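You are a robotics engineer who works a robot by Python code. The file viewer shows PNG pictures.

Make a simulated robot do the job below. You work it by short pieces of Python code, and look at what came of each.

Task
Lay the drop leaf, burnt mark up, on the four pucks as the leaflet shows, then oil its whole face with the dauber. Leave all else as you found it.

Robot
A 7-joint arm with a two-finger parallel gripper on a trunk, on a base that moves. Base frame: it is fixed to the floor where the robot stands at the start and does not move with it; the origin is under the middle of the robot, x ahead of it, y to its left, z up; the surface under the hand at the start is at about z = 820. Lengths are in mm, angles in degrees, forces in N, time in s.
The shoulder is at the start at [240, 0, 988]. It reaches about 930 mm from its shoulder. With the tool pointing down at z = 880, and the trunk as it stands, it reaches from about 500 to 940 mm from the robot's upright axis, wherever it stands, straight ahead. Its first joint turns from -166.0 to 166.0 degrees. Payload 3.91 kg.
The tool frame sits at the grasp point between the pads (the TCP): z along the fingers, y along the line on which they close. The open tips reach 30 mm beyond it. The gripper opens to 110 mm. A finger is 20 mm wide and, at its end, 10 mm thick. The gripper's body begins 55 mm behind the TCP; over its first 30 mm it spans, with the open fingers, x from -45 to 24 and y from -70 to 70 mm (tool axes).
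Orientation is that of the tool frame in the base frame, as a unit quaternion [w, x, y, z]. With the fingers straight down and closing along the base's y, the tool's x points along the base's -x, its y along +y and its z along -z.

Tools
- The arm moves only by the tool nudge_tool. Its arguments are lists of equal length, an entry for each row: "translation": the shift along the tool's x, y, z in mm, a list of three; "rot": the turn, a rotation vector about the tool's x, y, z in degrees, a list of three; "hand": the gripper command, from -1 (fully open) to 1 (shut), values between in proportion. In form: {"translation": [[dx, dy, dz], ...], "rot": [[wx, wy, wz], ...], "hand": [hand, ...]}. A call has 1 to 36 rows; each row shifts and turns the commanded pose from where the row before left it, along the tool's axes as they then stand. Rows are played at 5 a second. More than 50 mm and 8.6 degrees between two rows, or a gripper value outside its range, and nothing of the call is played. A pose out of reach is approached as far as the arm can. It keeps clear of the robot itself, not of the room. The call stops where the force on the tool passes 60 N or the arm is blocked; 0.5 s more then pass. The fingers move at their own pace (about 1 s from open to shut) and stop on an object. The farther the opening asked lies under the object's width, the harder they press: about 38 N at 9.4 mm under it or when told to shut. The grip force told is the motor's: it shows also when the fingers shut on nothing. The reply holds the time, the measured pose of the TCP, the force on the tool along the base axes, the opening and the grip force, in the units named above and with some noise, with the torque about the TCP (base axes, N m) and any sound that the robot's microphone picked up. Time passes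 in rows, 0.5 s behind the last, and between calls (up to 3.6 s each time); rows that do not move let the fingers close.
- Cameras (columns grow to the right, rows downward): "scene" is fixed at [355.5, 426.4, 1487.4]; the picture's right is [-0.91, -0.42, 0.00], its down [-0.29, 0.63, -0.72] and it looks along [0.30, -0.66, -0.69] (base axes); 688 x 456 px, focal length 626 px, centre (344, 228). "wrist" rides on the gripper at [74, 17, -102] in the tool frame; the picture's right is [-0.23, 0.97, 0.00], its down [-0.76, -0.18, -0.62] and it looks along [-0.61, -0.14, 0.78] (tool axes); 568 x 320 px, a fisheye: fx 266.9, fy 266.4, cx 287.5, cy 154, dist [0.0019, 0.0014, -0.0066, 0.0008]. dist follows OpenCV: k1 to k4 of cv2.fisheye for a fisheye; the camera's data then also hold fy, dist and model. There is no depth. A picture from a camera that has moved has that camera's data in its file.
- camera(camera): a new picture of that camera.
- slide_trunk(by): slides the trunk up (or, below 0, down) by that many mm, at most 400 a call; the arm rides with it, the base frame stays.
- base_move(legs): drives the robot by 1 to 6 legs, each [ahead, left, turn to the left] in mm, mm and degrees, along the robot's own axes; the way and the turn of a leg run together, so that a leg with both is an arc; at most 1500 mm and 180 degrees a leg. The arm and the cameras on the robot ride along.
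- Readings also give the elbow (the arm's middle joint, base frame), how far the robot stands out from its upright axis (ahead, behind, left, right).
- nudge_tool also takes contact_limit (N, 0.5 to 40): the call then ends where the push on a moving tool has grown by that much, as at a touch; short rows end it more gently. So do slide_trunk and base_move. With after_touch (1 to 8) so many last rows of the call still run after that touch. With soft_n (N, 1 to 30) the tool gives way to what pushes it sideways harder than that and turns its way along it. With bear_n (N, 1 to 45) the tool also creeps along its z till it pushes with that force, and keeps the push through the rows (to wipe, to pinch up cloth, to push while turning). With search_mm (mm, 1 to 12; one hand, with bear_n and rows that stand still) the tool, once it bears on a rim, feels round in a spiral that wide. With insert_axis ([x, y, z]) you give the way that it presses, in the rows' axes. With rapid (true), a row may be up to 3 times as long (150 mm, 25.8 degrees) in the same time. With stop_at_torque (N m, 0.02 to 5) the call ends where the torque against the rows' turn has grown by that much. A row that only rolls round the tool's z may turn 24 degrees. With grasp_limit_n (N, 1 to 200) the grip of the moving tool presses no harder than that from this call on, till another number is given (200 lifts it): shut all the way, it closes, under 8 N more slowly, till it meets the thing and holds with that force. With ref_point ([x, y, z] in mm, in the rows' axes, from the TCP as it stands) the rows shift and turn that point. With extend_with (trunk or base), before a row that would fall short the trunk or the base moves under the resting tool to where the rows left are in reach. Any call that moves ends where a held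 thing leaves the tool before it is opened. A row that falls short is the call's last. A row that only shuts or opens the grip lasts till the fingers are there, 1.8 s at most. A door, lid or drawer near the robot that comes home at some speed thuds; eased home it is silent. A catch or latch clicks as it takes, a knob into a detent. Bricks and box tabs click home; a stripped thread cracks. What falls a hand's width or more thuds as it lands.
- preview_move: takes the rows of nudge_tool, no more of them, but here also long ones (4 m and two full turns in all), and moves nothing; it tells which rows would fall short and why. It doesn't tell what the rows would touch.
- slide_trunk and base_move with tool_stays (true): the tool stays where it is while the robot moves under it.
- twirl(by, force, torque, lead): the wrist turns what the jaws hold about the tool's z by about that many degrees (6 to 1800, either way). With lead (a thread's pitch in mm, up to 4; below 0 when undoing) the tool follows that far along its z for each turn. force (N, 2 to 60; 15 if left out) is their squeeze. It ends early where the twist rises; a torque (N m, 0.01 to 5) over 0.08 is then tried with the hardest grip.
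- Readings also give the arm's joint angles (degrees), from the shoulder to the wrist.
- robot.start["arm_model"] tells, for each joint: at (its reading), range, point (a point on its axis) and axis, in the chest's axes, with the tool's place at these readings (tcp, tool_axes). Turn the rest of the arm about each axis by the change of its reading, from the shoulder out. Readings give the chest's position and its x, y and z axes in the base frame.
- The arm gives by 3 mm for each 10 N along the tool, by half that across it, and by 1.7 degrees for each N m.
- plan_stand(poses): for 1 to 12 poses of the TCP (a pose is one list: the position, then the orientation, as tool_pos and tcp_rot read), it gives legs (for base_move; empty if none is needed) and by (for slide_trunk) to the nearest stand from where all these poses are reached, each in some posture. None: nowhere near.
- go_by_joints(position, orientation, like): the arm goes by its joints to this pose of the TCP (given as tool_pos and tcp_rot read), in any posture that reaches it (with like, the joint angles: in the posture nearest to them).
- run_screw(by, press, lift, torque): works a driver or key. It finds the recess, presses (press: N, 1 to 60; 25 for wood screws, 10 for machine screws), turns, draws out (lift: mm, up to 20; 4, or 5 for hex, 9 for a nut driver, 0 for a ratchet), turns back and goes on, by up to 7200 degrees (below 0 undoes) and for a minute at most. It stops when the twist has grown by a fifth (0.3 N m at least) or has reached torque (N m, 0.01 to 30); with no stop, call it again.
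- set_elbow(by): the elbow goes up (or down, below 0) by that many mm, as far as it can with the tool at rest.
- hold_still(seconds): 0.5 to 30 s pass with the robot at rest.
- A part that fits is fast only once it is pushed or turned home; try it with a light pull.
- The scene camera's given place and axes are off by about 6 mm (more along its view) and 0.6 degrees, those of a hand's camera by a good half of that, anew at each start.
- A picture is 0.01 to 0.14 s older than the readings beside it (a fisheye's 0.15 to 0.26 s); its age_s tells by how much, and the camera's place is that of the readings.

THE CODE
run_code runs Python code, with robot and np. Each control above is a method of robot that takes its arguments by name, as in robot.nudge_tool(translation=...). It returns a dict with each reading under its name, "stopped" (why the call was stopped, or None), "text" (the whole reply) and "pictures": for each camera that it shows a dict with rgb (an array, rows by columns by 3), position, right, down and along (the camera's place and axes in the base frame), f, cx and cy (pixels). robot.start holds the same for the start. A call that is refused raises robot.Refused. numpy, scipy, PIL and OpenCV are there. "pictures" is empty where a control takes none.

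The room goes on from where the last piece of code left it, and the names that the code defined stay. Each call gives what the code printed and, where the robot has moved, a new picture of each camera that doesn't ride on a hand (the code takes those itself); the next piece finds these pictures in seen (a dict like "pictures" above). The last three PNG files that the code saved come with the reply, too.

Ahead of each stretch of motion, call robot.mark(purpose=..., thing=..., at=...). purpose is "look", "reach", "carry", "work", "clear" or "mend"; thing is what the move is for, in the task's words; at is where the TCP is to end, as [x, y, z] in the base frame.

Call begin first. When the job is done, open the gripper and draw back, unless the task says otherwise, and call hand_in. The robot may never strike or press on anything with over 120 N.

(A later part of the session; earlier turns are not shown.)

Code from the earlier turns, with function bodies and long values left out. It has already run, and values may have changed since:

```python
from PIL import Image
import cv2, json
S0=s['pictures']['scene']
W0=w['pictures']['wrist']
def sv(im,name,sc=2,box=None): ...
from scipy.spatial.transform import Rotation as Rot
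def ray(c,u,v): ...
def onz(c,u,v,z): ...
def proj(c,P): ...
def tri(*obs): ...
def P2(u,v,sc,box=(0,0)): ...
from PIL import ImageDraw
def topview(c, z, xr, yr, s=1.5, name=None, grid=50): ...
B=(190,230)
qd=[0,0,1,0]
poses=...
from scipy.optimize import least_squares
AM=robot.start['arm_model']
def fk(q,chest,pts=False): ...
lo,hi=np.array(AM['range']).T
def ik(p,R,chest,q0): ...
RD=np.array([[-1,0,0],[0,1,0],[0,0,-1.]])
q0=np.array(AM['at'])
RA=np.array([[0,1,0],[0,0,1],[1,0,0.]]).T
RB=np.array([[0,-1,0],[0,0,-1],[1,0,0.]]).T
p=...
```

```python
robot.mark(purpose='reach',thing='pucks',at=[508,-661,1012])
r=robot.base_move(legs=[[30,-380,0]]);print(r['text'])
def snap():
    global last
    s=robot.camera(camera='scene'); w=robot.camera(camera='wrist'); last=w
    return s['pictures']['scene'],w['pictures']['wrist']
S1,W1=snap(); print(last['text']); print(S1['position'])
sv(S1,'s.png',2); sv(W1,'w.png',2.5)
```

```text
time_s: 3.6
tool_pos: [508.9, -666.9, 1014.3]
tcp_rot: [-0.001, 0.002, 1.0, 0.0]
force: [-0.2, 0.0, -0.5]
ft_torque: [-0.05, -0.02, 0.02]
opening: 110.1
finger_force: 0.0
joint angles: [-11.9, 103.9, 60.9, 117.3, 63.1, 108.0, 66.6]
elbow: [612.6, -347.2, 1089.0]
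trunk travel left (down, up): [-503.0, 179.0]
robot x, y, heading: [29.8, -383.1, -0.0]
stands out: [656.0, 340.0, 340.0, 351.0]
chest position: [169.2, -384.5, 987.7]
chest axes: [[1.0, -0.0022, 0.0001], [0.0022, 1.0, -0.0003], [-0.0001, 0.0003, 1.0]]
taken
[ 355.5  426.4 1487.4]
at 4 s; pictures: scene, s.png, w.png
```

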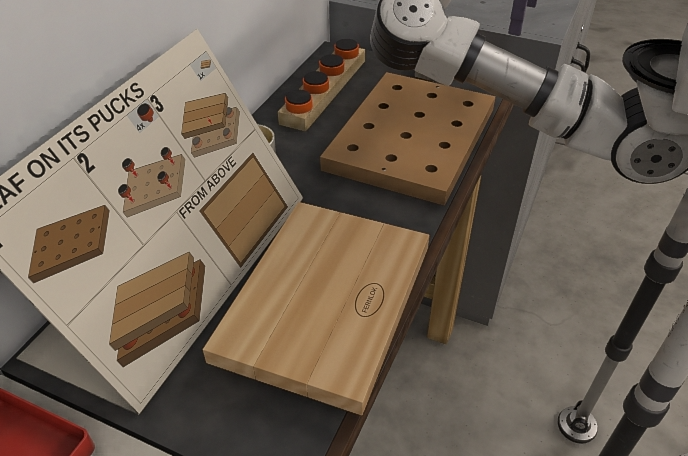

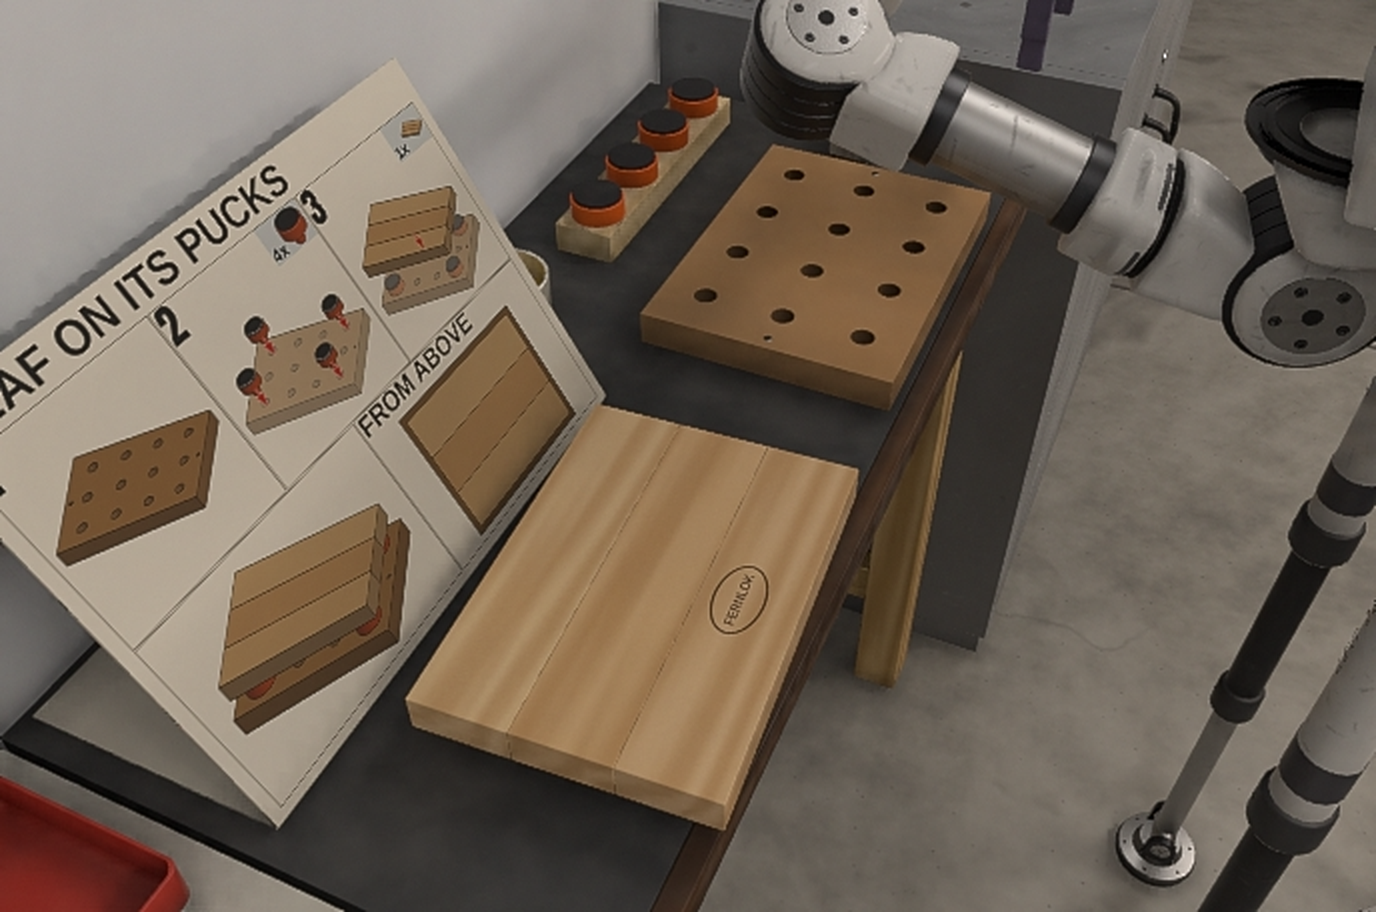

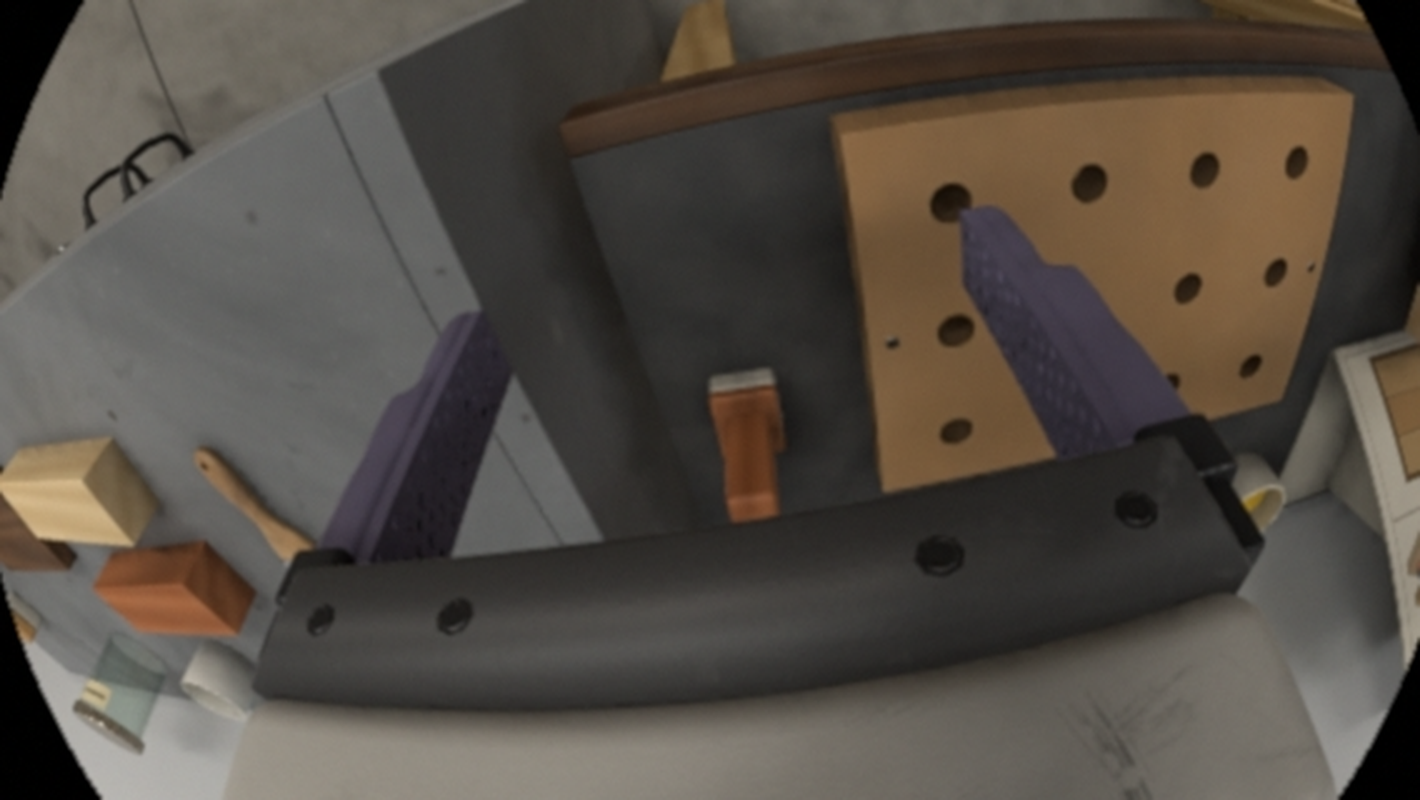

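```python
def avgpic(cam,n=4):
    L=[robot.camera(camera=cam)['pictures'][cam] for i in range(n)]
    c=dict(L[0]);c['rgb']=np.mean([l['rgb'] for l in L],0)
    for k in ('position','right','down','along'): c[k]=np.mean([l[k] for l in L],0)
    c['sd']=np.std([l['position'] for l in L],0)
    return c
S1=avgpic('scene');W1=avgpic('wrist');print(W1['position'],W1['sd'])
def blob(c,P,z,rad=16,s=4):
    # hole centre through a small top view
    I=np.asarray(topview(c,z,(P[0]-rad,P[0]+rad),(P[1]-rad,P[1]+rad),s,grid=0)).astype(float)[...,0]
    bg=np.median(np.r_[I[0],I[-1],I[:,0],I[:,-1]]); m0=I<bg*0.75
    if m0.sum()<50: return None
    fg=np.percentile(I[m0],50)
    m=(I<(bg+fg)/2).astype(np.uint8)
    n,lab,st,cen=cv2.connectedComponentsWithStats(m)
    k=1+np.argmax(st[1:,4]); u,v=cen[k]
    return np.array([P[0]+rad-v/s,P[1]+rad-u/s,z]),2*np.sqrt(st[k,4]/np.pi)/s,st[k,2]/s,st[k,3]/s
holes={(i,j):np.array([566+70*i,-369-71*j,848.]) for i in range(3) for j in range(4)}
def findholes(c,verbose=True):
    out={}
    for k,P in holes.items():
        uv=proj(c,P)[0]
        if not(5<uv[0]<c['rgb'].shape[1]-5 and 5<uv[1]<c['rgb'].shape[0]-5): continue
        b=blob(c,P,P[2],20)
        if b is None: continue
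        b=blob(c,b[0],P[2],16)
        if b is None: continue
        ok=17<b[1]<22.5 and abs(b[2]-b[3])<2.5 and max(b[2],b[3])<23
        if verbose: print(k,b[0],np.round(b[1:],1),ok)
        if ok: out[k]=proj(c,b[0])[0]
    return out
views=[]
for n,c in (('S',S1),('W0',W0),('W1',W1)):
    print(n);views.append((n,c,findholes(c)))
sv(S1,'a.png',8,(260,25,400,145)); sv(W1,'b.png',8,(450,110,568,250))
```

```text
[ 435.  -650.1 1114.1] [0. 0. 0.]
S
(0, 0) [ 568.8 -373.1  848. ] [19.8 20.2 19.8] True
(0, 1) [ 569.5 -444.6  848. ] [19.5 20.5 19.8] True
(0, 2) [ 570.3 -516.3  848. ] [19.3 20.  19.5] True
(0, 3) [ 571.2 -588.2  848. ] [19.6 20.2 19.5] True
(1, 0) [ 639.2 -372.1  848. ] [19.8 20.2 19.5] True
(1, 1) [ 640.1 -443.8  848. ] [19.7 20.5 19.8] True
(1, 2) [ 640.9 -515.1  848. ] [19.2 19.5 19.2] True
(1, 3) [ 641.8 -587.1  848. ] [19.3 19.8 19.5] True
(2, 0) [ 709.8 -371.2  848. ] [19.7 20.5 19.8] True
(2, 1) [ 710.7 -442.7  848. ] [19.5 20.  19.5] True
(2, 2) [ 711.6 -514.2  848. ] [19.2 19.8 19. ] True
(2, 3) [ 712.6 -586.   848. ] [19.2 20.  19.2] True
W0
(0, 0) [ 562.4 -367.3  848. ] [19.3 19.5 19. ] True
(0, 1) [ 585.  -432.2  848. ] [17.6 26.8 19.8] False
(0, 2) [ 562.8 -508.8  848. ] [19.2 19.8 18.8] True
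(0, 3) [ 563.  -580.1  848. ] [19.4 19.5 19. ] True
(1, 0) [ 632.5 -367.4  848. ] [19.3 19.2 19.5] True
(1, 1) [ 632.5 -438.1  848. ] [19.3 19.5 18.8] True
(1, 3) [ 632.2 -580.3  848. ] [13.4 14.2 13.5] False
(2, 3) [ 704.1 -576.6  848. ] [30.9 32.  28.8] False
W1
(0, 0) [ 563.8 -366.8  848. ] [19.1 19.  19.2] True
(0, 1) [ 563.8 -436.3  848. ] [19.4 19.5 19.2] True
(0, 2) [ 564.  -505.8  848. ] [19.4 19.5 19.8] True
(0, 3) [ 569.8 -570.8  848. ] [26.9 29.2 31. ] False
(1, 0) [ 633.3 -367.4  848. ] [19.1 19.2 19.2] True
(1, 1) [ 633.5 -436.8  848. ] [19.2 19.2 19.5] True
(1, 3) [ 633.8 -576.5  848. ] [19.9 19.8 20. ] True
(2, 0) [ 702.7 -367.9  848. ] [19.  19.2 18.8] True
(2, 1) [ 704.2 -438.6  848. ] [25.4 24.8 30.5] False
(2, 3) [ 703.7 -576.9  848. ] [19.5 19.2 19.5] True
at 4 s; pictures: a.png, b.png
```

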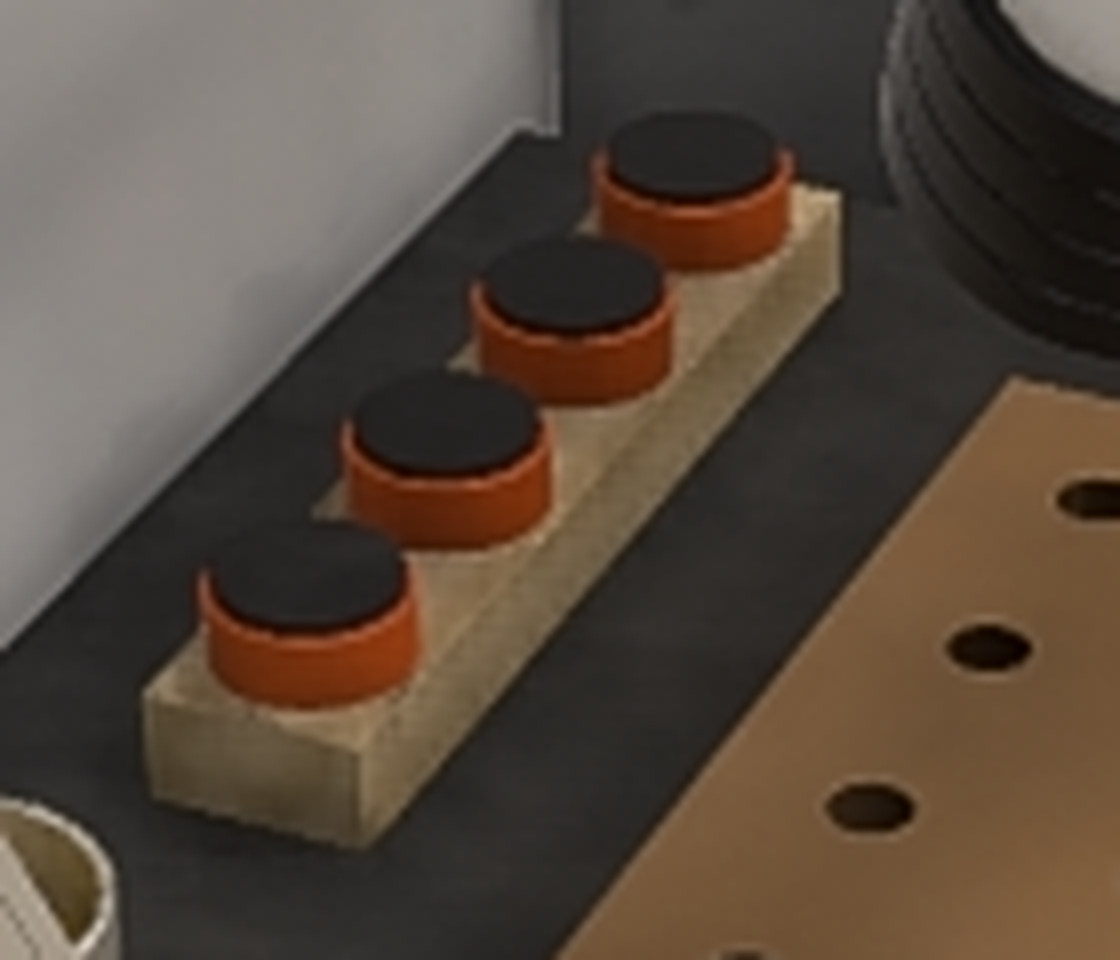

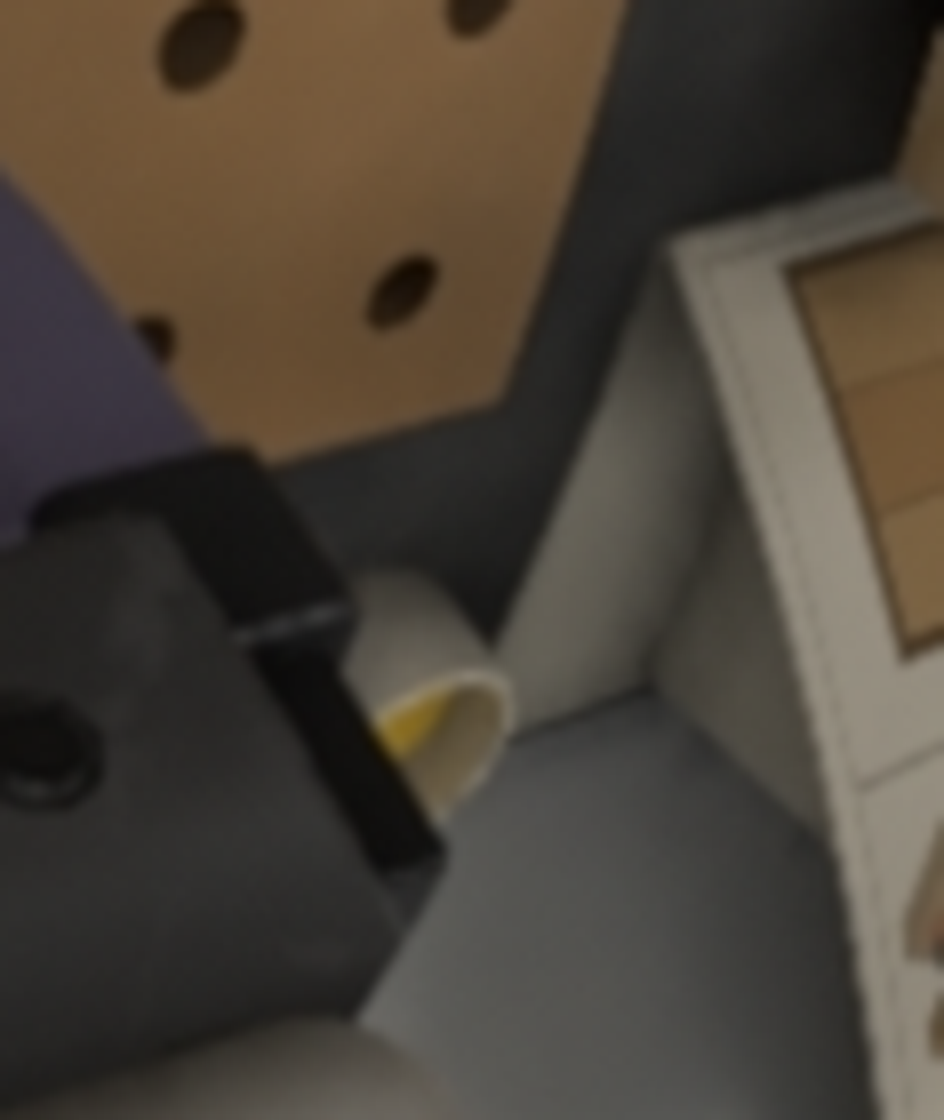

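```python
def corr(c,p):
    M=np.stack([c['right'],c['down'],c['along']],1); U,_,Vt=np.linalg.svd(M);M=U@Vt
    d=dict(c);d['position']=np.array(c['position'])+M@p[:3]
    M=M@Rot.from_rotvec(np.radians(p[3:6])).as_matrix()
    d['right'],d['down'],d['along']=M.T;return d
def gridpt(b,k):
    a=np.radians(b[3]);u=(k[0]-1)*b[4];v=-(k[1]-1.5)*b[4]
    return np.array([b[0]+u*np.cos(a)-v*np.sin(a),b[1]+u*np.sin(a)+v*np.cos(a),b[2]])
def bundle(zprior=(848,10)):
    global pS,pW,BD,pV
    nw=sum(v[0]!='S' for v in views)
    def f(x):
        res=[x[:3]/4,x[3:6]/.4,x[6:9]/2.2,x[9:12]/.25,[(x[14]-zprior[0])/zprior[1]]];i=0
        for n,c,o in views:
            if n=='S': cc=corr(c,x[:6])
            else:
                e=x[17+6*i:23+6*i];i+=1;cc=corr(corr(c,x[6:12]),e);res+=[e[:3]/.4,e[3:]/.06]
            for k,uv in o.items(): res.append((proj(cc,gridpt(x[12:17],k))[0]-uv)/.2)
        return np.concatenate(res)
    x=np.r_[np.zeros(12),634,-473,848,0,70,np.zeros(6*nw)]
    r=least_squares(f,x);sd=np.sqrt(np.diag(np.linalg.inv(r.jac.T@r.jac)))
    pS,pW,BD=r.x[:6],r.x[6:12],r.x[12:17];pV=r.x[17:].reshape(-1,6)
    with np.printoptions(precision=2): print('cost',2*r.cost,len(r.fun)-len(x),'\nS',pS,'\nW',pW,sd[6:12],'\nB',BD,sd[12:17],'\n',pV)
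bundle()
Sc=corr(S1,pS)
B=(260,25)
for p in [(309,572),(447,421),(574,284),(693,154)]:
    print([onz(Sc,*P2(*p,8,B),z) for z in (870,875,880)])
print('rack',onz(Sc,*P2(364,850,8,B),820),[onz(Sc,*P2(361,748,8,B),z) for z in (845,850)])
print('board',onz(Sc,*P2(889,408,2),820),onz(Sc,*P2(893,381,2),BD[2]))
print('puck bottom front',onz(Sc,*P2(312,708,8,B),848),'width',np.linalg.norm(onz(Sc,*P2(199,588,8,B),870)-onz(Sc,*P2(418,588,8,B),870)))
```

```text
cost 12.303800810294879 46 
S [ 1.91 -1.93  1.03 -0.33 -0.05  0.48] 
W [ 0.84 -0.12  0.27 -0.22  0.48  0.01] [1.99 1.99 1.99 0.13 0.09 0.1 ] 
B [ 634.22 -468.31  849.66    0.19   69.97] [2.14 2.06 2.09 0.12 0.13] 
 [[ 0.09  0.11 -0.03 -0.02  0.01  0.01]
 [-0.07 -0.12  0.03  0.    0.01 -0.01]]
[array([ 846.3, -439.6,  870. ]), array([ 842.4, -432.6,  875. ]), array([ 838.4, -425.6,  880. ])]
[array([ 847.1, -511.7,  870. ]), array([ 843.1, -504.1,  875. ]), array([ 839.2, -496.5,  880. ])]
[array([ 847.5, -582.6,  870. ]), array([ 843.5, -574.5,  875. ]), array([ 839.5, -566.3,  880. ])]
[array([ 848.2, -655.1,  870. ]), array([ 844.2, -646.3,  875. ]), array([ 840.2, -637.6,  880. ])]
rack [ 819.9 -410.1  820. ] [array([ 821.3, -414. ,  845. ]), array([ 817.6, -407.5,  850. ])]
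board [ 524.7 -322.2  820. ] [ 524.1 -320.7  849.7]
puck bottom front [ 836.6 -419.8  848. ] width 49.74636835239411
at 4 s; pictures: none, as the robot has not moved
```

```python
def camM(c):
    M=np.stack([c['right'],c['down'],c['along']],1);U,_,Vt=np.linalg.svd(M);return U@Vt
R00=np.array(AM['tool_axes']).T
CM=R00.T@camM(W0); CP=np.array([73.8,16.8,-101.6])
def pose(c=None):
    if c is None: c=robot.camera(camera='wrist')['pictures']['wrist']
    R=Rot.from_matrix(camM(c)@CM.T).as_matrix();return np.array(c['position'])-R@CP,R
def hv(op): return float(np.clip(1-2*op/110,-1,1))
HAND=-1.
def Rz(a): return Rot.from_euler('z',a,degrees=True).as_matrix()
def slerp(A,B,t): return A@Rot.from_rotvec(Rot.from_matrix(A.T@B).as_rotvec()*t).as_matrix()
def mix(a,b,t): return (a[0]+(b[0]-a[0])*t,slerp(a[1],b[1],t),a[2]+(b[2]-a[2])*t)
def plan(wps,v=40,w=7,blend=30,start=None,ramp=2):
    p,R=start or pose();W=[(p,R,HAND)]
    for x in wps:
        W.append((np.array(x[0],float),W[-1][1] if len(x)<2 or x[1] is None else x[1],W[-1][2] if len(x)<3 or x[2] is None else x[2]))
    D=[W[0]];cur=W[0]
    for i in range(1,len(W)):
        if i<len(W)-1 and blend>0:
            l0=np.linalg.norm(W[i][0]-W[i-1][0]);l1=np.linalg.norm(W[i+1][0]-W[i][0])
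            a=mix(W[i],W[i-1],min(.5,blend/max(l0,1e-6)));b=mix(W[i],W[i+1],min(.5,blend/max(l1,1e-6)))
            D+=[mix(cur,a,t) for t in np.linspace(0,1,21)[1:]]
            D+=[mix(mix(a,W[i],t),mix(W[i],b,t),t) for t in np.linspace(0,1,21)[1:]];cur=b
        else:
            D+=[mix(cur,W[i],t) for t in np.linspace(0,1,21)[1:]];cur=W[i]
    s=np.r_[0,np.cumsum([max(np.linalg.norm(b[0]-a[0])/v,np.degrees(Rot.from_matrix(a[1].T@b[1]).magnitude())/w,1e-9) for a,b in zip(D,D[1:])])]
    n=1
    while True:
        vel=np.array([min(1,(i+1)/(ramp+1),(n-i)/(ramp+1)) for i in range(n)])
        if vel.sum()>=s[-1]: break
        n+=1
    ts=np.cumsum(vel)/vel.sum()*s[-1];out=[W[0]]
    for t in ts:
        j=min(max(np.searchsorted(s,t),1),len(s)-1);out.append(mix(D[j-1],D[j],(t-s[j-1])/(s[j]-s[j-1])))
    return out
def rows(out):
    T=[];Q=[];H=[]
    for a,b in zip(out,out[1:]):
        T.append((a[1].T@(b[0]-a[0])).tolist());Q.append(np.degrees(Rot.from_matrix(a[1].T@b[1]).as_rotvec()).tolist());H.append(float(np.clip(b[2],-1,1)))
    return dict(translation=T,rot=Q,hand=H)
def brief(r):
    print('stopped:',r['stopped'],{k:r[k] for k in r if k not in('text','pictures','stopped','chest axes','stands out','robot x, y, heading')})
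def play(out,**kw):
    global HAND,last
    a=rows(out);r=robot.nudge_tool(**a,**kw);HAND=a['hand'][-1];last=r;print(len(a['hand']),'rows');brief(r)
    p,R=pose();print('  at',p,'err',p-out[-1][0],np.round(np.degrees(Rot.from_matrix(R@out[-1][1].T).as_rotvec()),2).tolist());return r
def go(wps,v=40,w=7,blend=30,start=None,ramp=2,**kw): return play(plan(wps,v,w,blend,start,ramp),**kw)
RP=Rz(90)@RD
o=plan([([800,-648,1005],Rz(85)@RD,hv(75)),([843,-645,935],RP,hv(72))],blend=50)
pv=robot.preview_move(**rows(o));print(pv['text'])
```

```text
every row is in reach
at 4 s; pictures: scene
```

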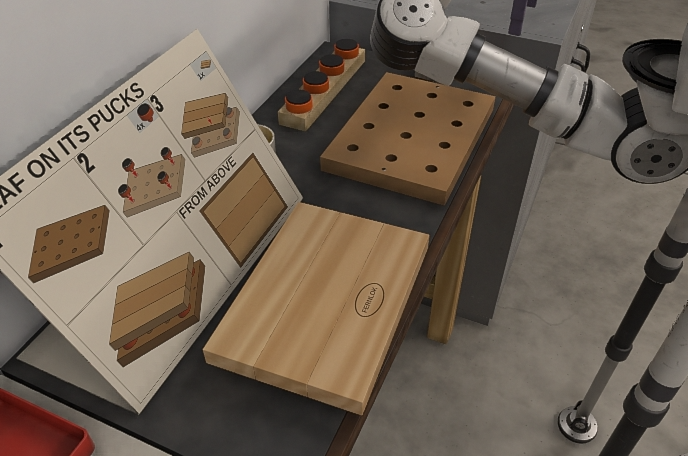

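```python
robot.mark(purpose='reach',thing='puck',at=[843,-645,884])
play(o)
S2,W2=snap(); sv(W2,'w.png',2.5)
```

```text
16 rows
stopped: None {'time_s': 7.2, 'tool_pos': [841.6, -645.6, 935.4], 'tcp_rot': [0.0, 0.709, -0.705, -0.002], 'force': [-0.8, 0.2, -0.4], 'ft_torque': [0.01, -0.01, -0.01], 'opening': 73.0, 'finger_force': 0.1, 'joint angles': [-9.0, 106.3, 90.3, 64.5, 75.1, 96.9, 33.3], 'elbow': [618.3, -364.7, 1090.1], "joints allow a turn about the tool's z of": [140.0, -210.0], 'trunk travel left (down, up)': [-503.0, 179.0], 'chest position': [169.4, -385.0, 987.5]}
  at [ 842.2 -644.4  935. ] err [-0.8  0.6 -0. ] [0.31, 0.08, 0.32]
at 7 s; pictures: scene, w.png
```

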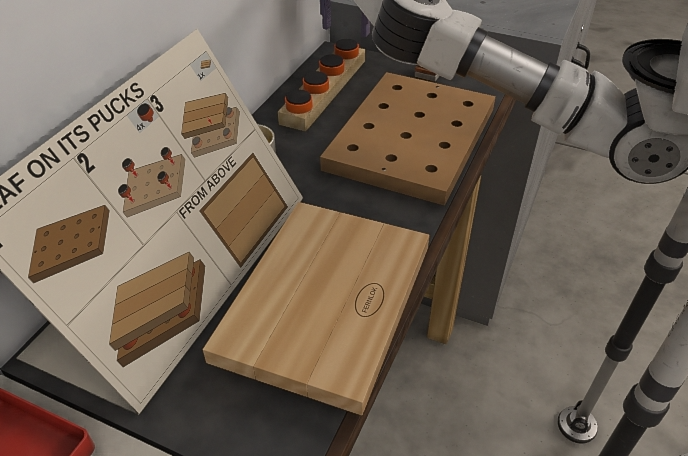

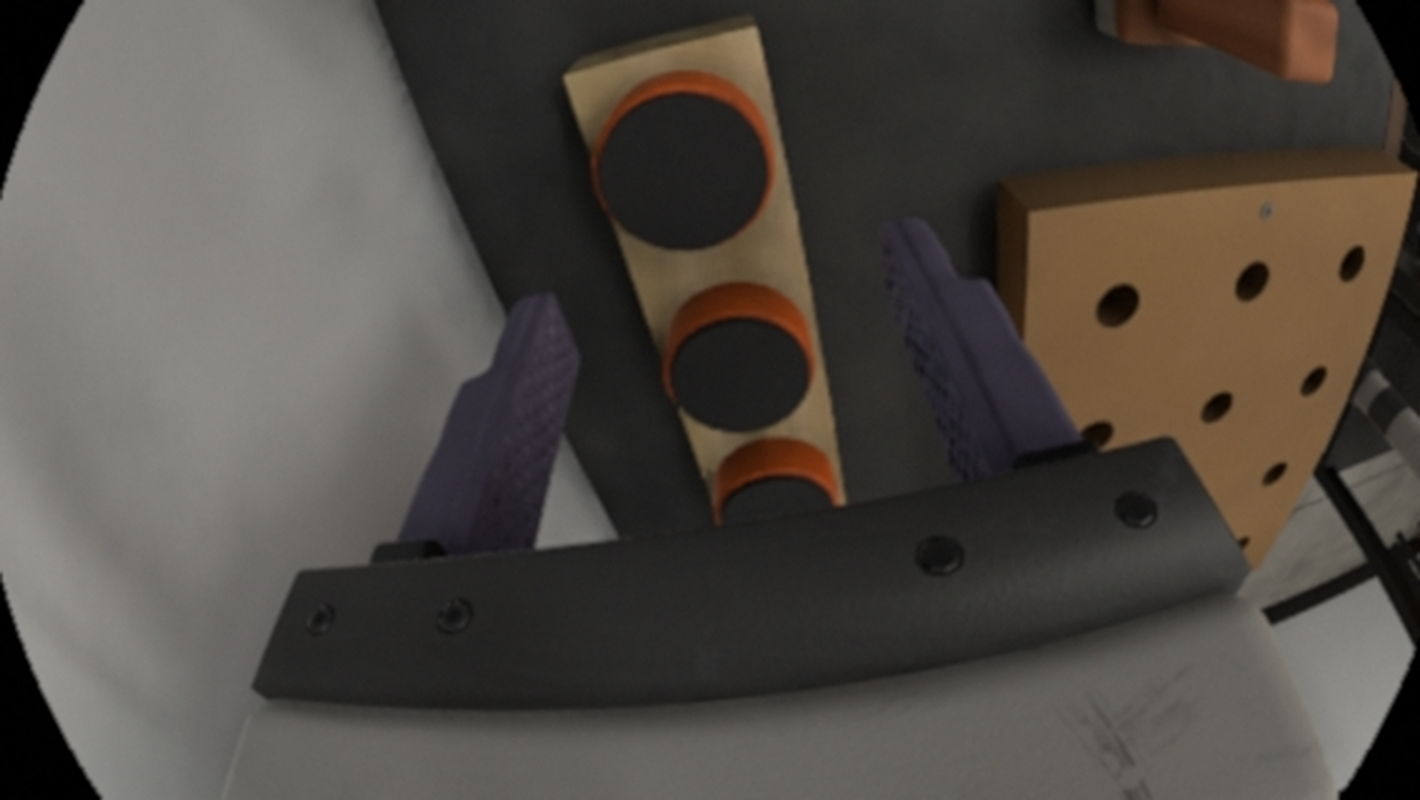

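```python
W2=avgpic('wrist')
holes={k:gridpt(BD,k) for k in holes}
def addview(n,c):
    cc=corr(c,pW);o=findholes(cc,False);views.append((n,c,o));print(n,list(o))
addview('W2',W2);bundle();holes={k:gridpt(BD,k) for k in holes}
Sc=corr(S1,pS);Wc=corr(W2,pW)
def fitcircle(c,P,z,r0=23,chan=lambda I:I[...,0],sign=1,dr=5,angs=None):
    C=np.array(P[:2],float);im=chan(np.asarray(c['rgb']).astype(np.float32)).astype(np.float32)
    for it in range(3):
        pts=[]
        for a in np.radians(np.arange(0,360,5) if angs is None else angs):
            rr=np.arange(r0-dr,r0+dr,.1);d=np.array([np.cos(a),np.sin(a)])
            uv=proj(c,np.c_[C+rr[:,None]*d,np.full(len(rr),z)]).astype(np.float32)
            val=cv2.remap(im,uv[None,:,0],uv[None,:,1],cv2.INTER_CUBIC)[0]
            g=np.convolve(np.gradient(val)*sign,np.ones(7)/7,'same');k=np.argmax(g)
            if g[k]>0.6: pts.append(C+rr[k]*d)
        pts=np.array(pts)
        r=least_squares(lambda x:np.linalg.norm(pts-x[:2],axis=1)-x[2],np.r_[C,r0],loss='soft_l1',f_scale=.2);C=r.x[:2];r0=r.x[2]
    return r.x,round(float(np.median(abs(r.fun))),2),len(pts)
for z in (872,876,880):
    print(z)
    for y in (-645,-574): print(' W',fitcircle(Wc,(843,y),z))
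    for p in [(693,154),(574,284),(447,421),(309,572)]: print(' S',onz(Sc,*P2(*p,8,(260,25)),z))
topview(Wc,876,(780,900),(-700,-480),5,'a.png',10)
```

```text
W2 [(0, 1), (0, 2), (0, 3), (1, 2), (1, 3), (2, 3)]
cost 27.82699990388716 58 
S [ 2.82 -2.41  1.68 -0.33 -0.04  0.48] 
W [-1.26 -0.46 -0.08 -0.25  0.5   0.11] [0.73 1.41 1.6  0.1  0.08 0.09] 
B [ 633.67 -470.21  849.07    0.19   70.02] [0.58 0.51 2.06 0.11 0.12] 
 [[ 0.17  0.02  0.08  0.    0.03 -0.02]
 [-0.17 -0.39  0.31  0.02 -0.02 -0.07]
 [-0.05  0.36 -0.39 -0.04  0.02  0.1 ]]
872
 W (array([ 844.8, -646.9,   22.7]), 2.78, 21)
 W (array([ 844. , -571.8,   23.6]), 1.93, 21)
 S [ 845.7 -652.6  872. ]
 S [ 845.  -580.4  872. ]
 S [ 844.6 -509.7  872. ]
 S [ 843.9 -437.9  872. ]
876
 W (array([ 842.7, -643.1,   23.1]), 2.29, 15)
 W (array([ 844.8, -574.3,   21.8]), 1.76, 23)
 S [ 842.5 -645.6  876. ]
 S [ 841.8 -573.9  876. ]
 S [ 841.5 -503.6  876. ]
 S [ 840.7 -432.3  876. ]
880
 W (array([ 845.2, -646.7,   22.3]), 2.99, 22)
 W (array([ 844.3, -577.7,   20.9]), 2.45, 23)
 S [ 839.3 -638.6  880. ]
 S [ 838.6 -567.4  880. ]
 S [ 838.3 -497.6  880. ]
 S [ 837.5 -426.7  880. ]
at 7 s; pictures: a.png
```

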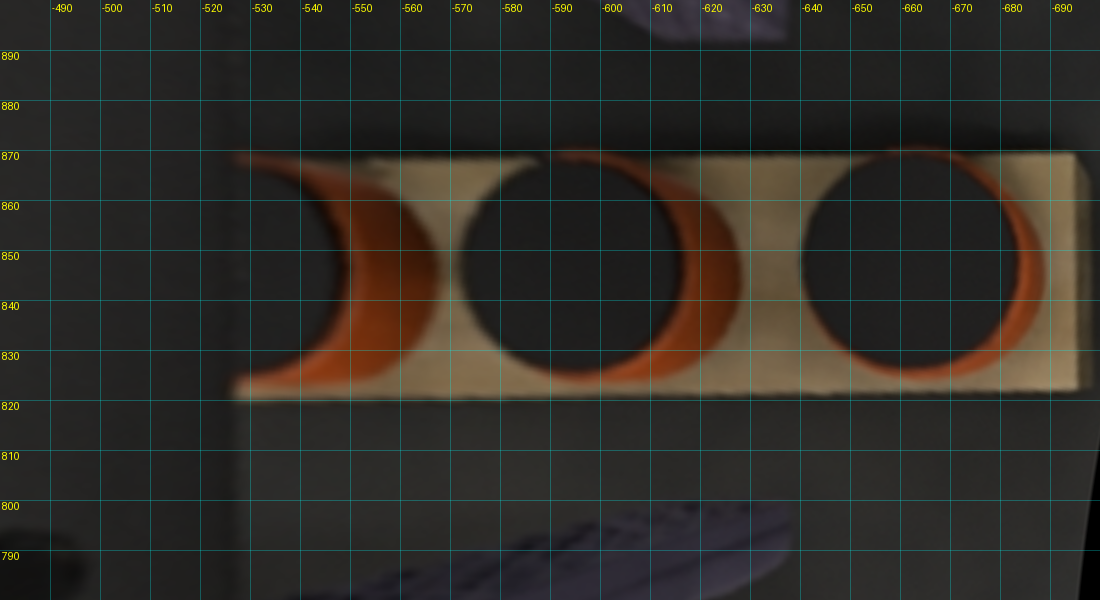

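```python
for z in (866,868,870):
    print(z)
    for y in (-659,-588): print(' W',fitcircle(Wc,(848,y),z,dr=3))
    for p in [(693,154),(574,284),(447,421),(309,572)]: print(' S',onz(Sc,*P2(*p,8,(260,25)),z))
print('rack top corner',tri((Sc,*P2(840,191,8,(260,25))),(Wc,*P2(757,28,2.5))))
print('rack bottom corner',tri((Sc,*P2(840,288,8,(260,25))),(Wc,*P2(752,14,2.5))))
print('board bottom',onz(Wc,*P2(1027,211,2.5),BD[2]),[onz(Wc,*P2(1000,182,2.5),z) for z in (818,820,822)])
sv(W2,'a.png',8,(210,0,350,130)); sv(W2,'b.png',8,(420,0,568,90))
```

```text
866
 W (array([ 849. , -658.4,   23.1]), 0.19, 72)
 W (array([ 848. , -586.7,   23.5]), 0.4, 71)
 S [ 850.5 -663.1  866. ]
 S [ 849.8 -590.1  866. ]
 S [ 849.4 -518.8  866. ]
 S [ 848.6 -446.2  866. ]
868
 W (array([ 848.7, -659.1,   22.8]), 0.2, 72)
 W (array([ 847.7, -588.2,   23.2]), 0.37, 71)
 S [ 848.9 -659.6  868. ]
 S [ 848.2 -586.9  868. ]
 S [ 847.8 -515.7  868. ]
 S [ 847.1 -443.4  868. ]
870
 W (array([ 848.5, -659.8,   22.6]), 0.19, 72)
 W (array([ 847.5, -589.8,   22.9]), 0.4, 71)
 S [ 847.3 -656.1  870. ]
 S [ 846.6 -583.6  870. ]
 S [ 846.2 -512.7  870. ]
 S [ 845.5 -440.7  870. ]
rack top corner (array([ 821. , -690.7,  848.6]), [0.2, 0.2])
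rack bottom corner (array([ 820.7, -691.2,  820.4]), [0.1, 0.1])
board bottom [ 745.  -620.4  849.1] [array([ 742.5, -617.5,  818. ]), array([ 743.3, -618.4,  820. ]), array([ 744.1, -619.4,  822. ])]
at 7 s; pictures: a.png, b.png
```

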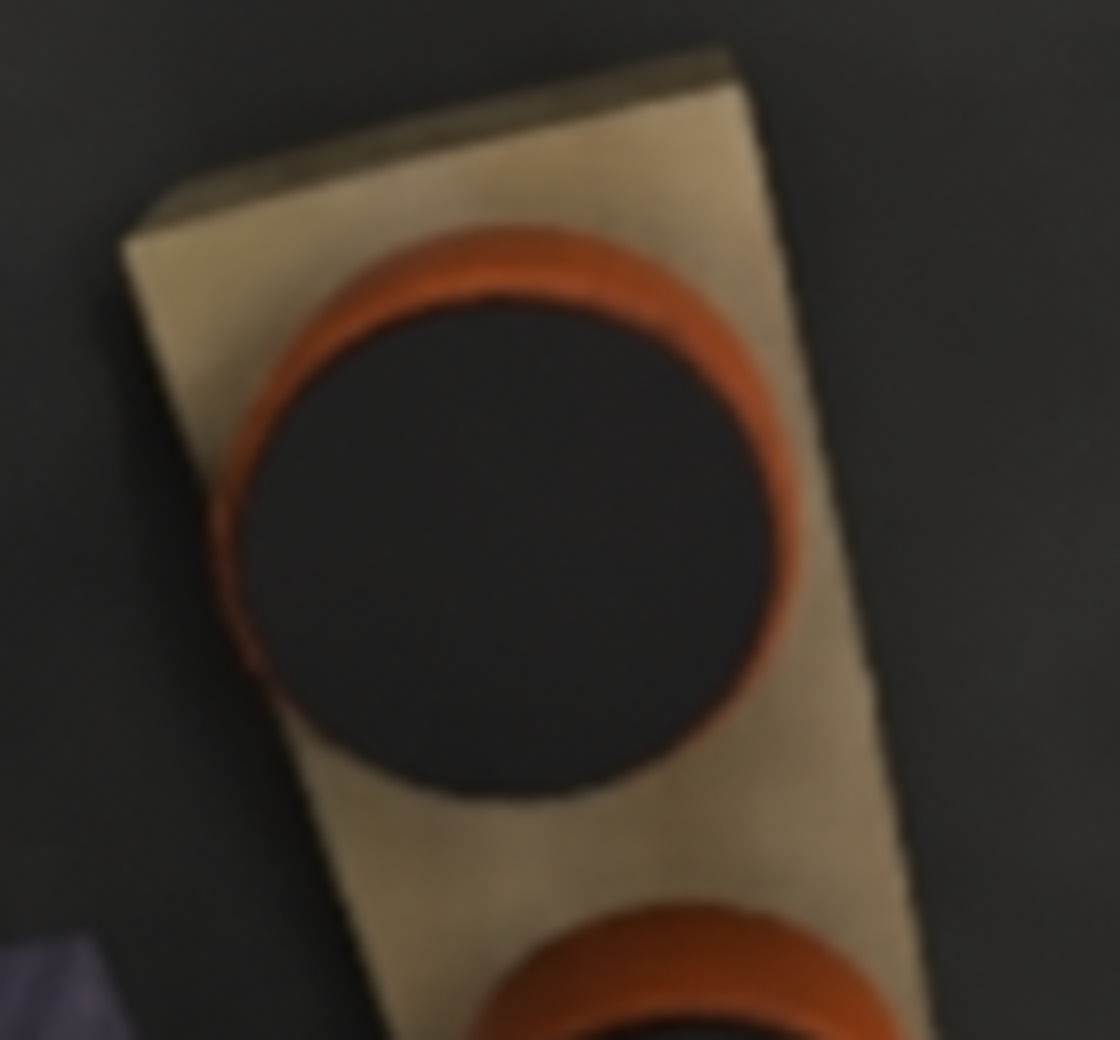

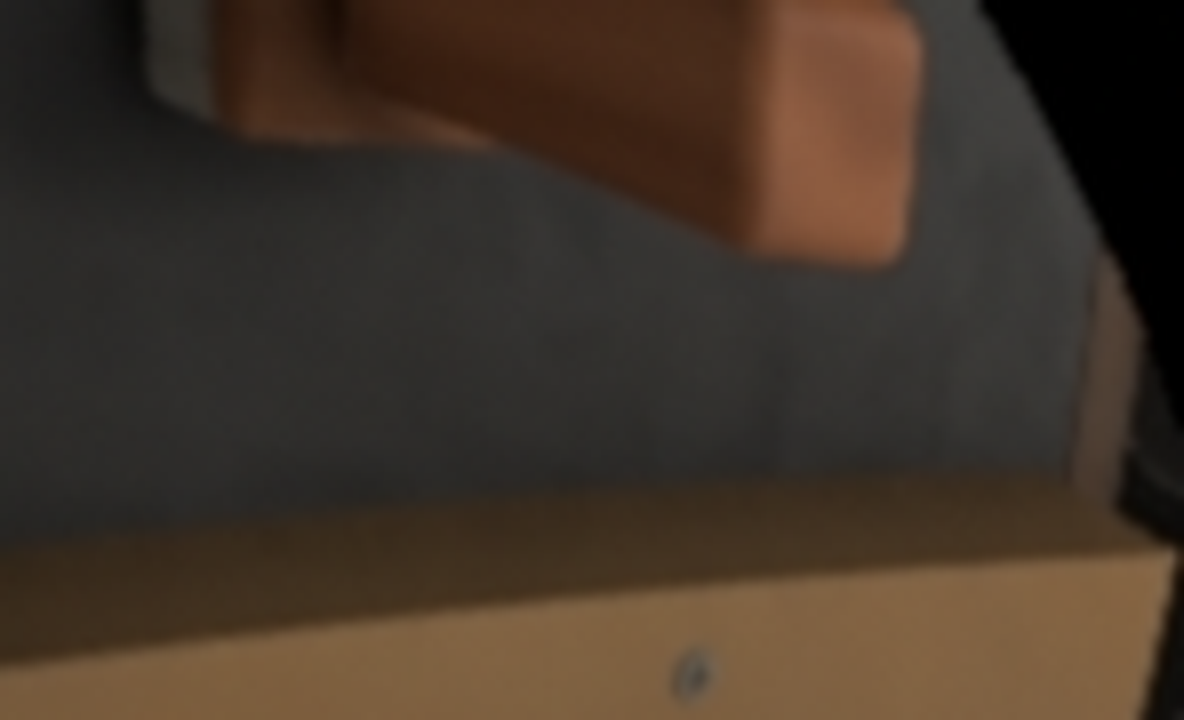

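```python
robot.mark(purpose='reach',thing='puck',at=[848.7,-659.2,882])
o=plan([([848.7,-659.2,910],RP,hv(68)),([848.7,-659.2,882],RP,hv(64))],v=20,blend=12)
play(o)
W3=avgpic('wrist');p,R=pose();c=fitcircle(corr(W3,pW),(848.7,-659.2),868.5,dr=3);print(c,p);sv(W3,'w.png',2.5)
```

```text
5 rows
stopped: None {'time_s': 8.6, 'tool_pos': [847.3, -658.2, 878.9], 'tcp_rot': [-0.001, -0.706, 0.708, -0.001], 'force': [-0.6, 0.5, -0.3], 'ft_torque': [-0.02, -0.01, 0.01], 'opening': 65.1, 'finger_force': 0.0, 'joint angles': [-7.6, 102.1, 92.8, 64.7, 77.8, 92.4, 33.0], 'elbow': [624.5, -374.3, 1059.5], "joints allow a turn about the tool's z of": [140.0, -210.0], 'trunk travel left (down, up)': [-503.0, 179.0], 'chest position': [169.4, -385.0, 987.5]}
  at [ 848.6 -659.7  879.9] err [-0.1 -0.5 -2.1] [0.03, -0.05, -0.32]
(array([ 848.2, -661.1,   23.3]), 0.3, 69) [ 848.6 -659.7  879.9]
at 9 s; pictures: scene, w.png
```

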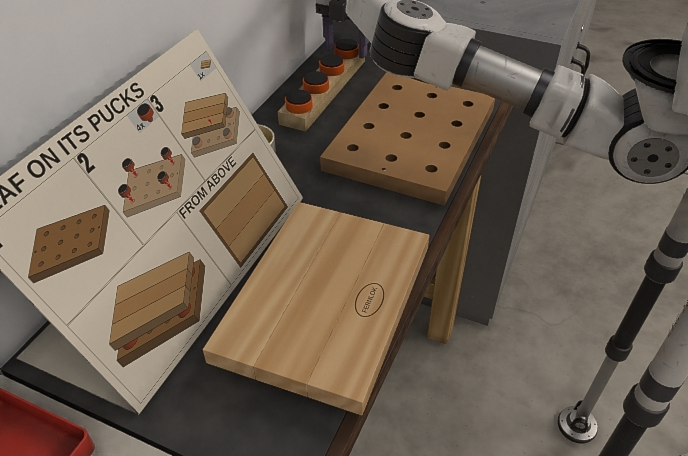

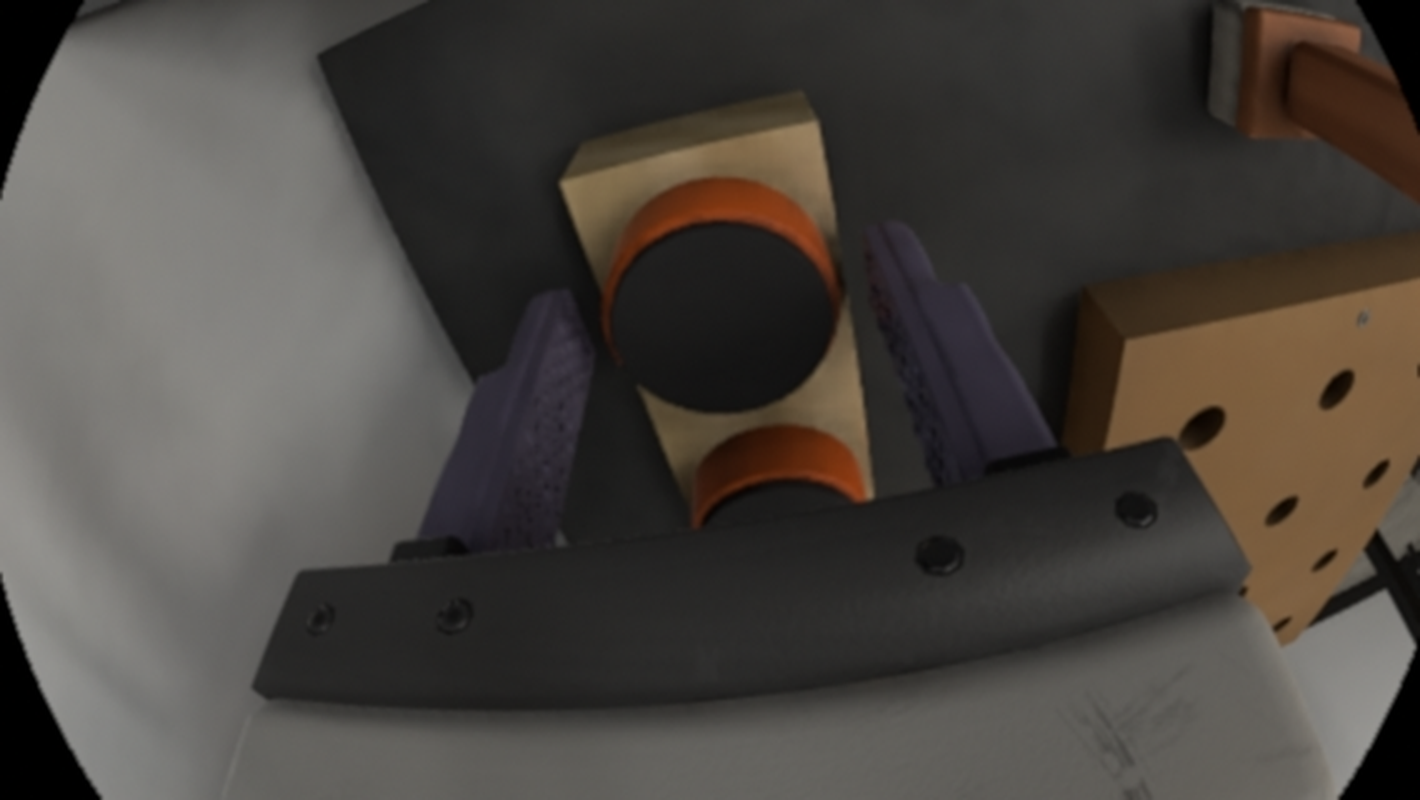

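```python
W3=avgpic('wrist');p,R=pose();c=fitcircle(corr(W3,pW),(848.7,-659.2),868.5,dr=3);print(c,p,W3['sd'])
addview('W3',W3);bundle()
for W in (W2,W3):
    print([fitcircle(corr(W,pW),(848.7,-659.2),z,dr=3)[0] for z in (866,868,870)])
```

```text
(array([ 848.2, -661.1,   23.2]), 0.28, 69) [ 848.6 -659.7  879.9] [0. 0. 0.]
W3 [(0, 1), (0, 2), (1, 2), (1, 3)]
cost 31.932791466063215 66 
S [ 2.79 -2.63  2.01 -0.33 -0.03  0.49] 
W [-1.44 -0.18  0.09 -0.21  0.48  0.1 ] [0.69 1.39 1.59 0.09 0.08 0.09] 
B [ 633.68 -470.49  849.08    0.17   70.01] [0.55 0.46 2.05 0.1  0.12] 
 [[ 0.17  0.05  0.07 -0.01  0.03 -0.01]
 [-0.17 -0.38  0.25  0.02 -0.01 -0.07]
 [ 0.08  0.16 -0.59 -0.03  0.04  0.1 ]
 [-0.12  0.15  0.27  0.   -0.03 -0.01]]
[array([ 849.2, -658.2,   23.1]), array([ 849. , -659. ,   22.8]), array([ 848.7, -659.7,   22.6])]
[array([ 848.8, -659.3,   23.8]), array([ 848.6, -660.6,   23.3]), array([ 848.3, -662. ,   22.9])]
at 9 s; pictures: none, as the robot has not moved
```

```python
dt=tri((corr(W2,pW),*P2(835,135,8,(420,0))),(corr(W0,pW),*P2(577,757,6,(0,110))));print('dauber top',dt)
assert dt[0][2]<935
holes={k:gridpt(BD,k) for k in holes}
def grip(h,n=1,**kw):
    global HAND,last
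    r=robot.nudge_tool(translation=[[0,0,0]]*n,rot=[[0,0,0]]*n,hand=[h]*n,**kw);HAND=h;last=r;brief(r);return r
grip(1.)
p,R=pose();print(p)
H=holes[(2,3)]
robot.mark(purpose='carry',thing='puck',at=[H[0],H[1],881])
go([(p+[0,0,62],RP),([H[0],H[1],942],RP),([H[0],H[1],915],RP)],v=32,blend=22)
W4=avgpic('wrist');p,R=pose();c=fitcircle(corr(W4,pW),p,p[2]-11.5,dr=3);print(c,p,H);sv(W4,'w.png',2.5)
S4=avgpic('scene');sv(S4,'s.png',6,(300,0,500,140))
```

```text
dauber top (array([ 678.3, -689.2,  901.4]), [0.8, 0.8])
stopped: None {'time_s': 9.9, 'tool_pos': [847.3, -658.3, 879.2], 'tcp_rot': [-0.001, -0.706, 0.708, -0.001], 'force': [0.5, 0.4, -0.5], 'mean force': [0.2, -0.15, -0.12], 'ft_torque': [0.04, 0.03, 0.02], 'opening': 48.0, 'finger_force': 37.9, 'joint angles': [-7.6, 102.1, 92.8, 64.7, 77.8, 92.4, 33.1], 'elbow': [624.5, -374.3, 1059.5], "joints allow a turn about the tool's z of": [140.0, -210.0], 'trunk travel left (down, up)': [-503.0, 179.0], 'chest position': [169.3, -384.9, 987.5]}
[ 848.6 -659.9  880.1]
10 rows
stopped: None {'time_s': 12.4, 'tool_pos': [704.3, -575.0, 916.7], 'tcp_rot': [0.001, 0.708, -0.706, 0.003], 'force': [-0.1, 0.2, -1.1], 'ft_torque': [0.03, 0.02, 0.01], 'opening': 48.0, 'finger_force': 38.0, 'joint angles': [-32.0, 107.8, 83.4, 105.5, 71.1, 91.1, 14.8], 'elbow': [578.0, -233.1, 1100.2], "joints allow a turn about the tool's z of": [160.0, -190.0], 'trunk travel left (down, up)': [-503.0, 179.0], 'chest position': [169.3, -384.9, 987.5]}
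  at [ 705.4 -574.6  915.4] err [1.4 0.7 0.4] [-0.04, -0.09, 0.19]
(array([ 705.9, -574.5,   23.6]), 0.27, 69) [ 705.4 -574.6  915.4] [ 704.  -575.3  849.1]
at 12 s; pictures: scene, w.png, s.png
```

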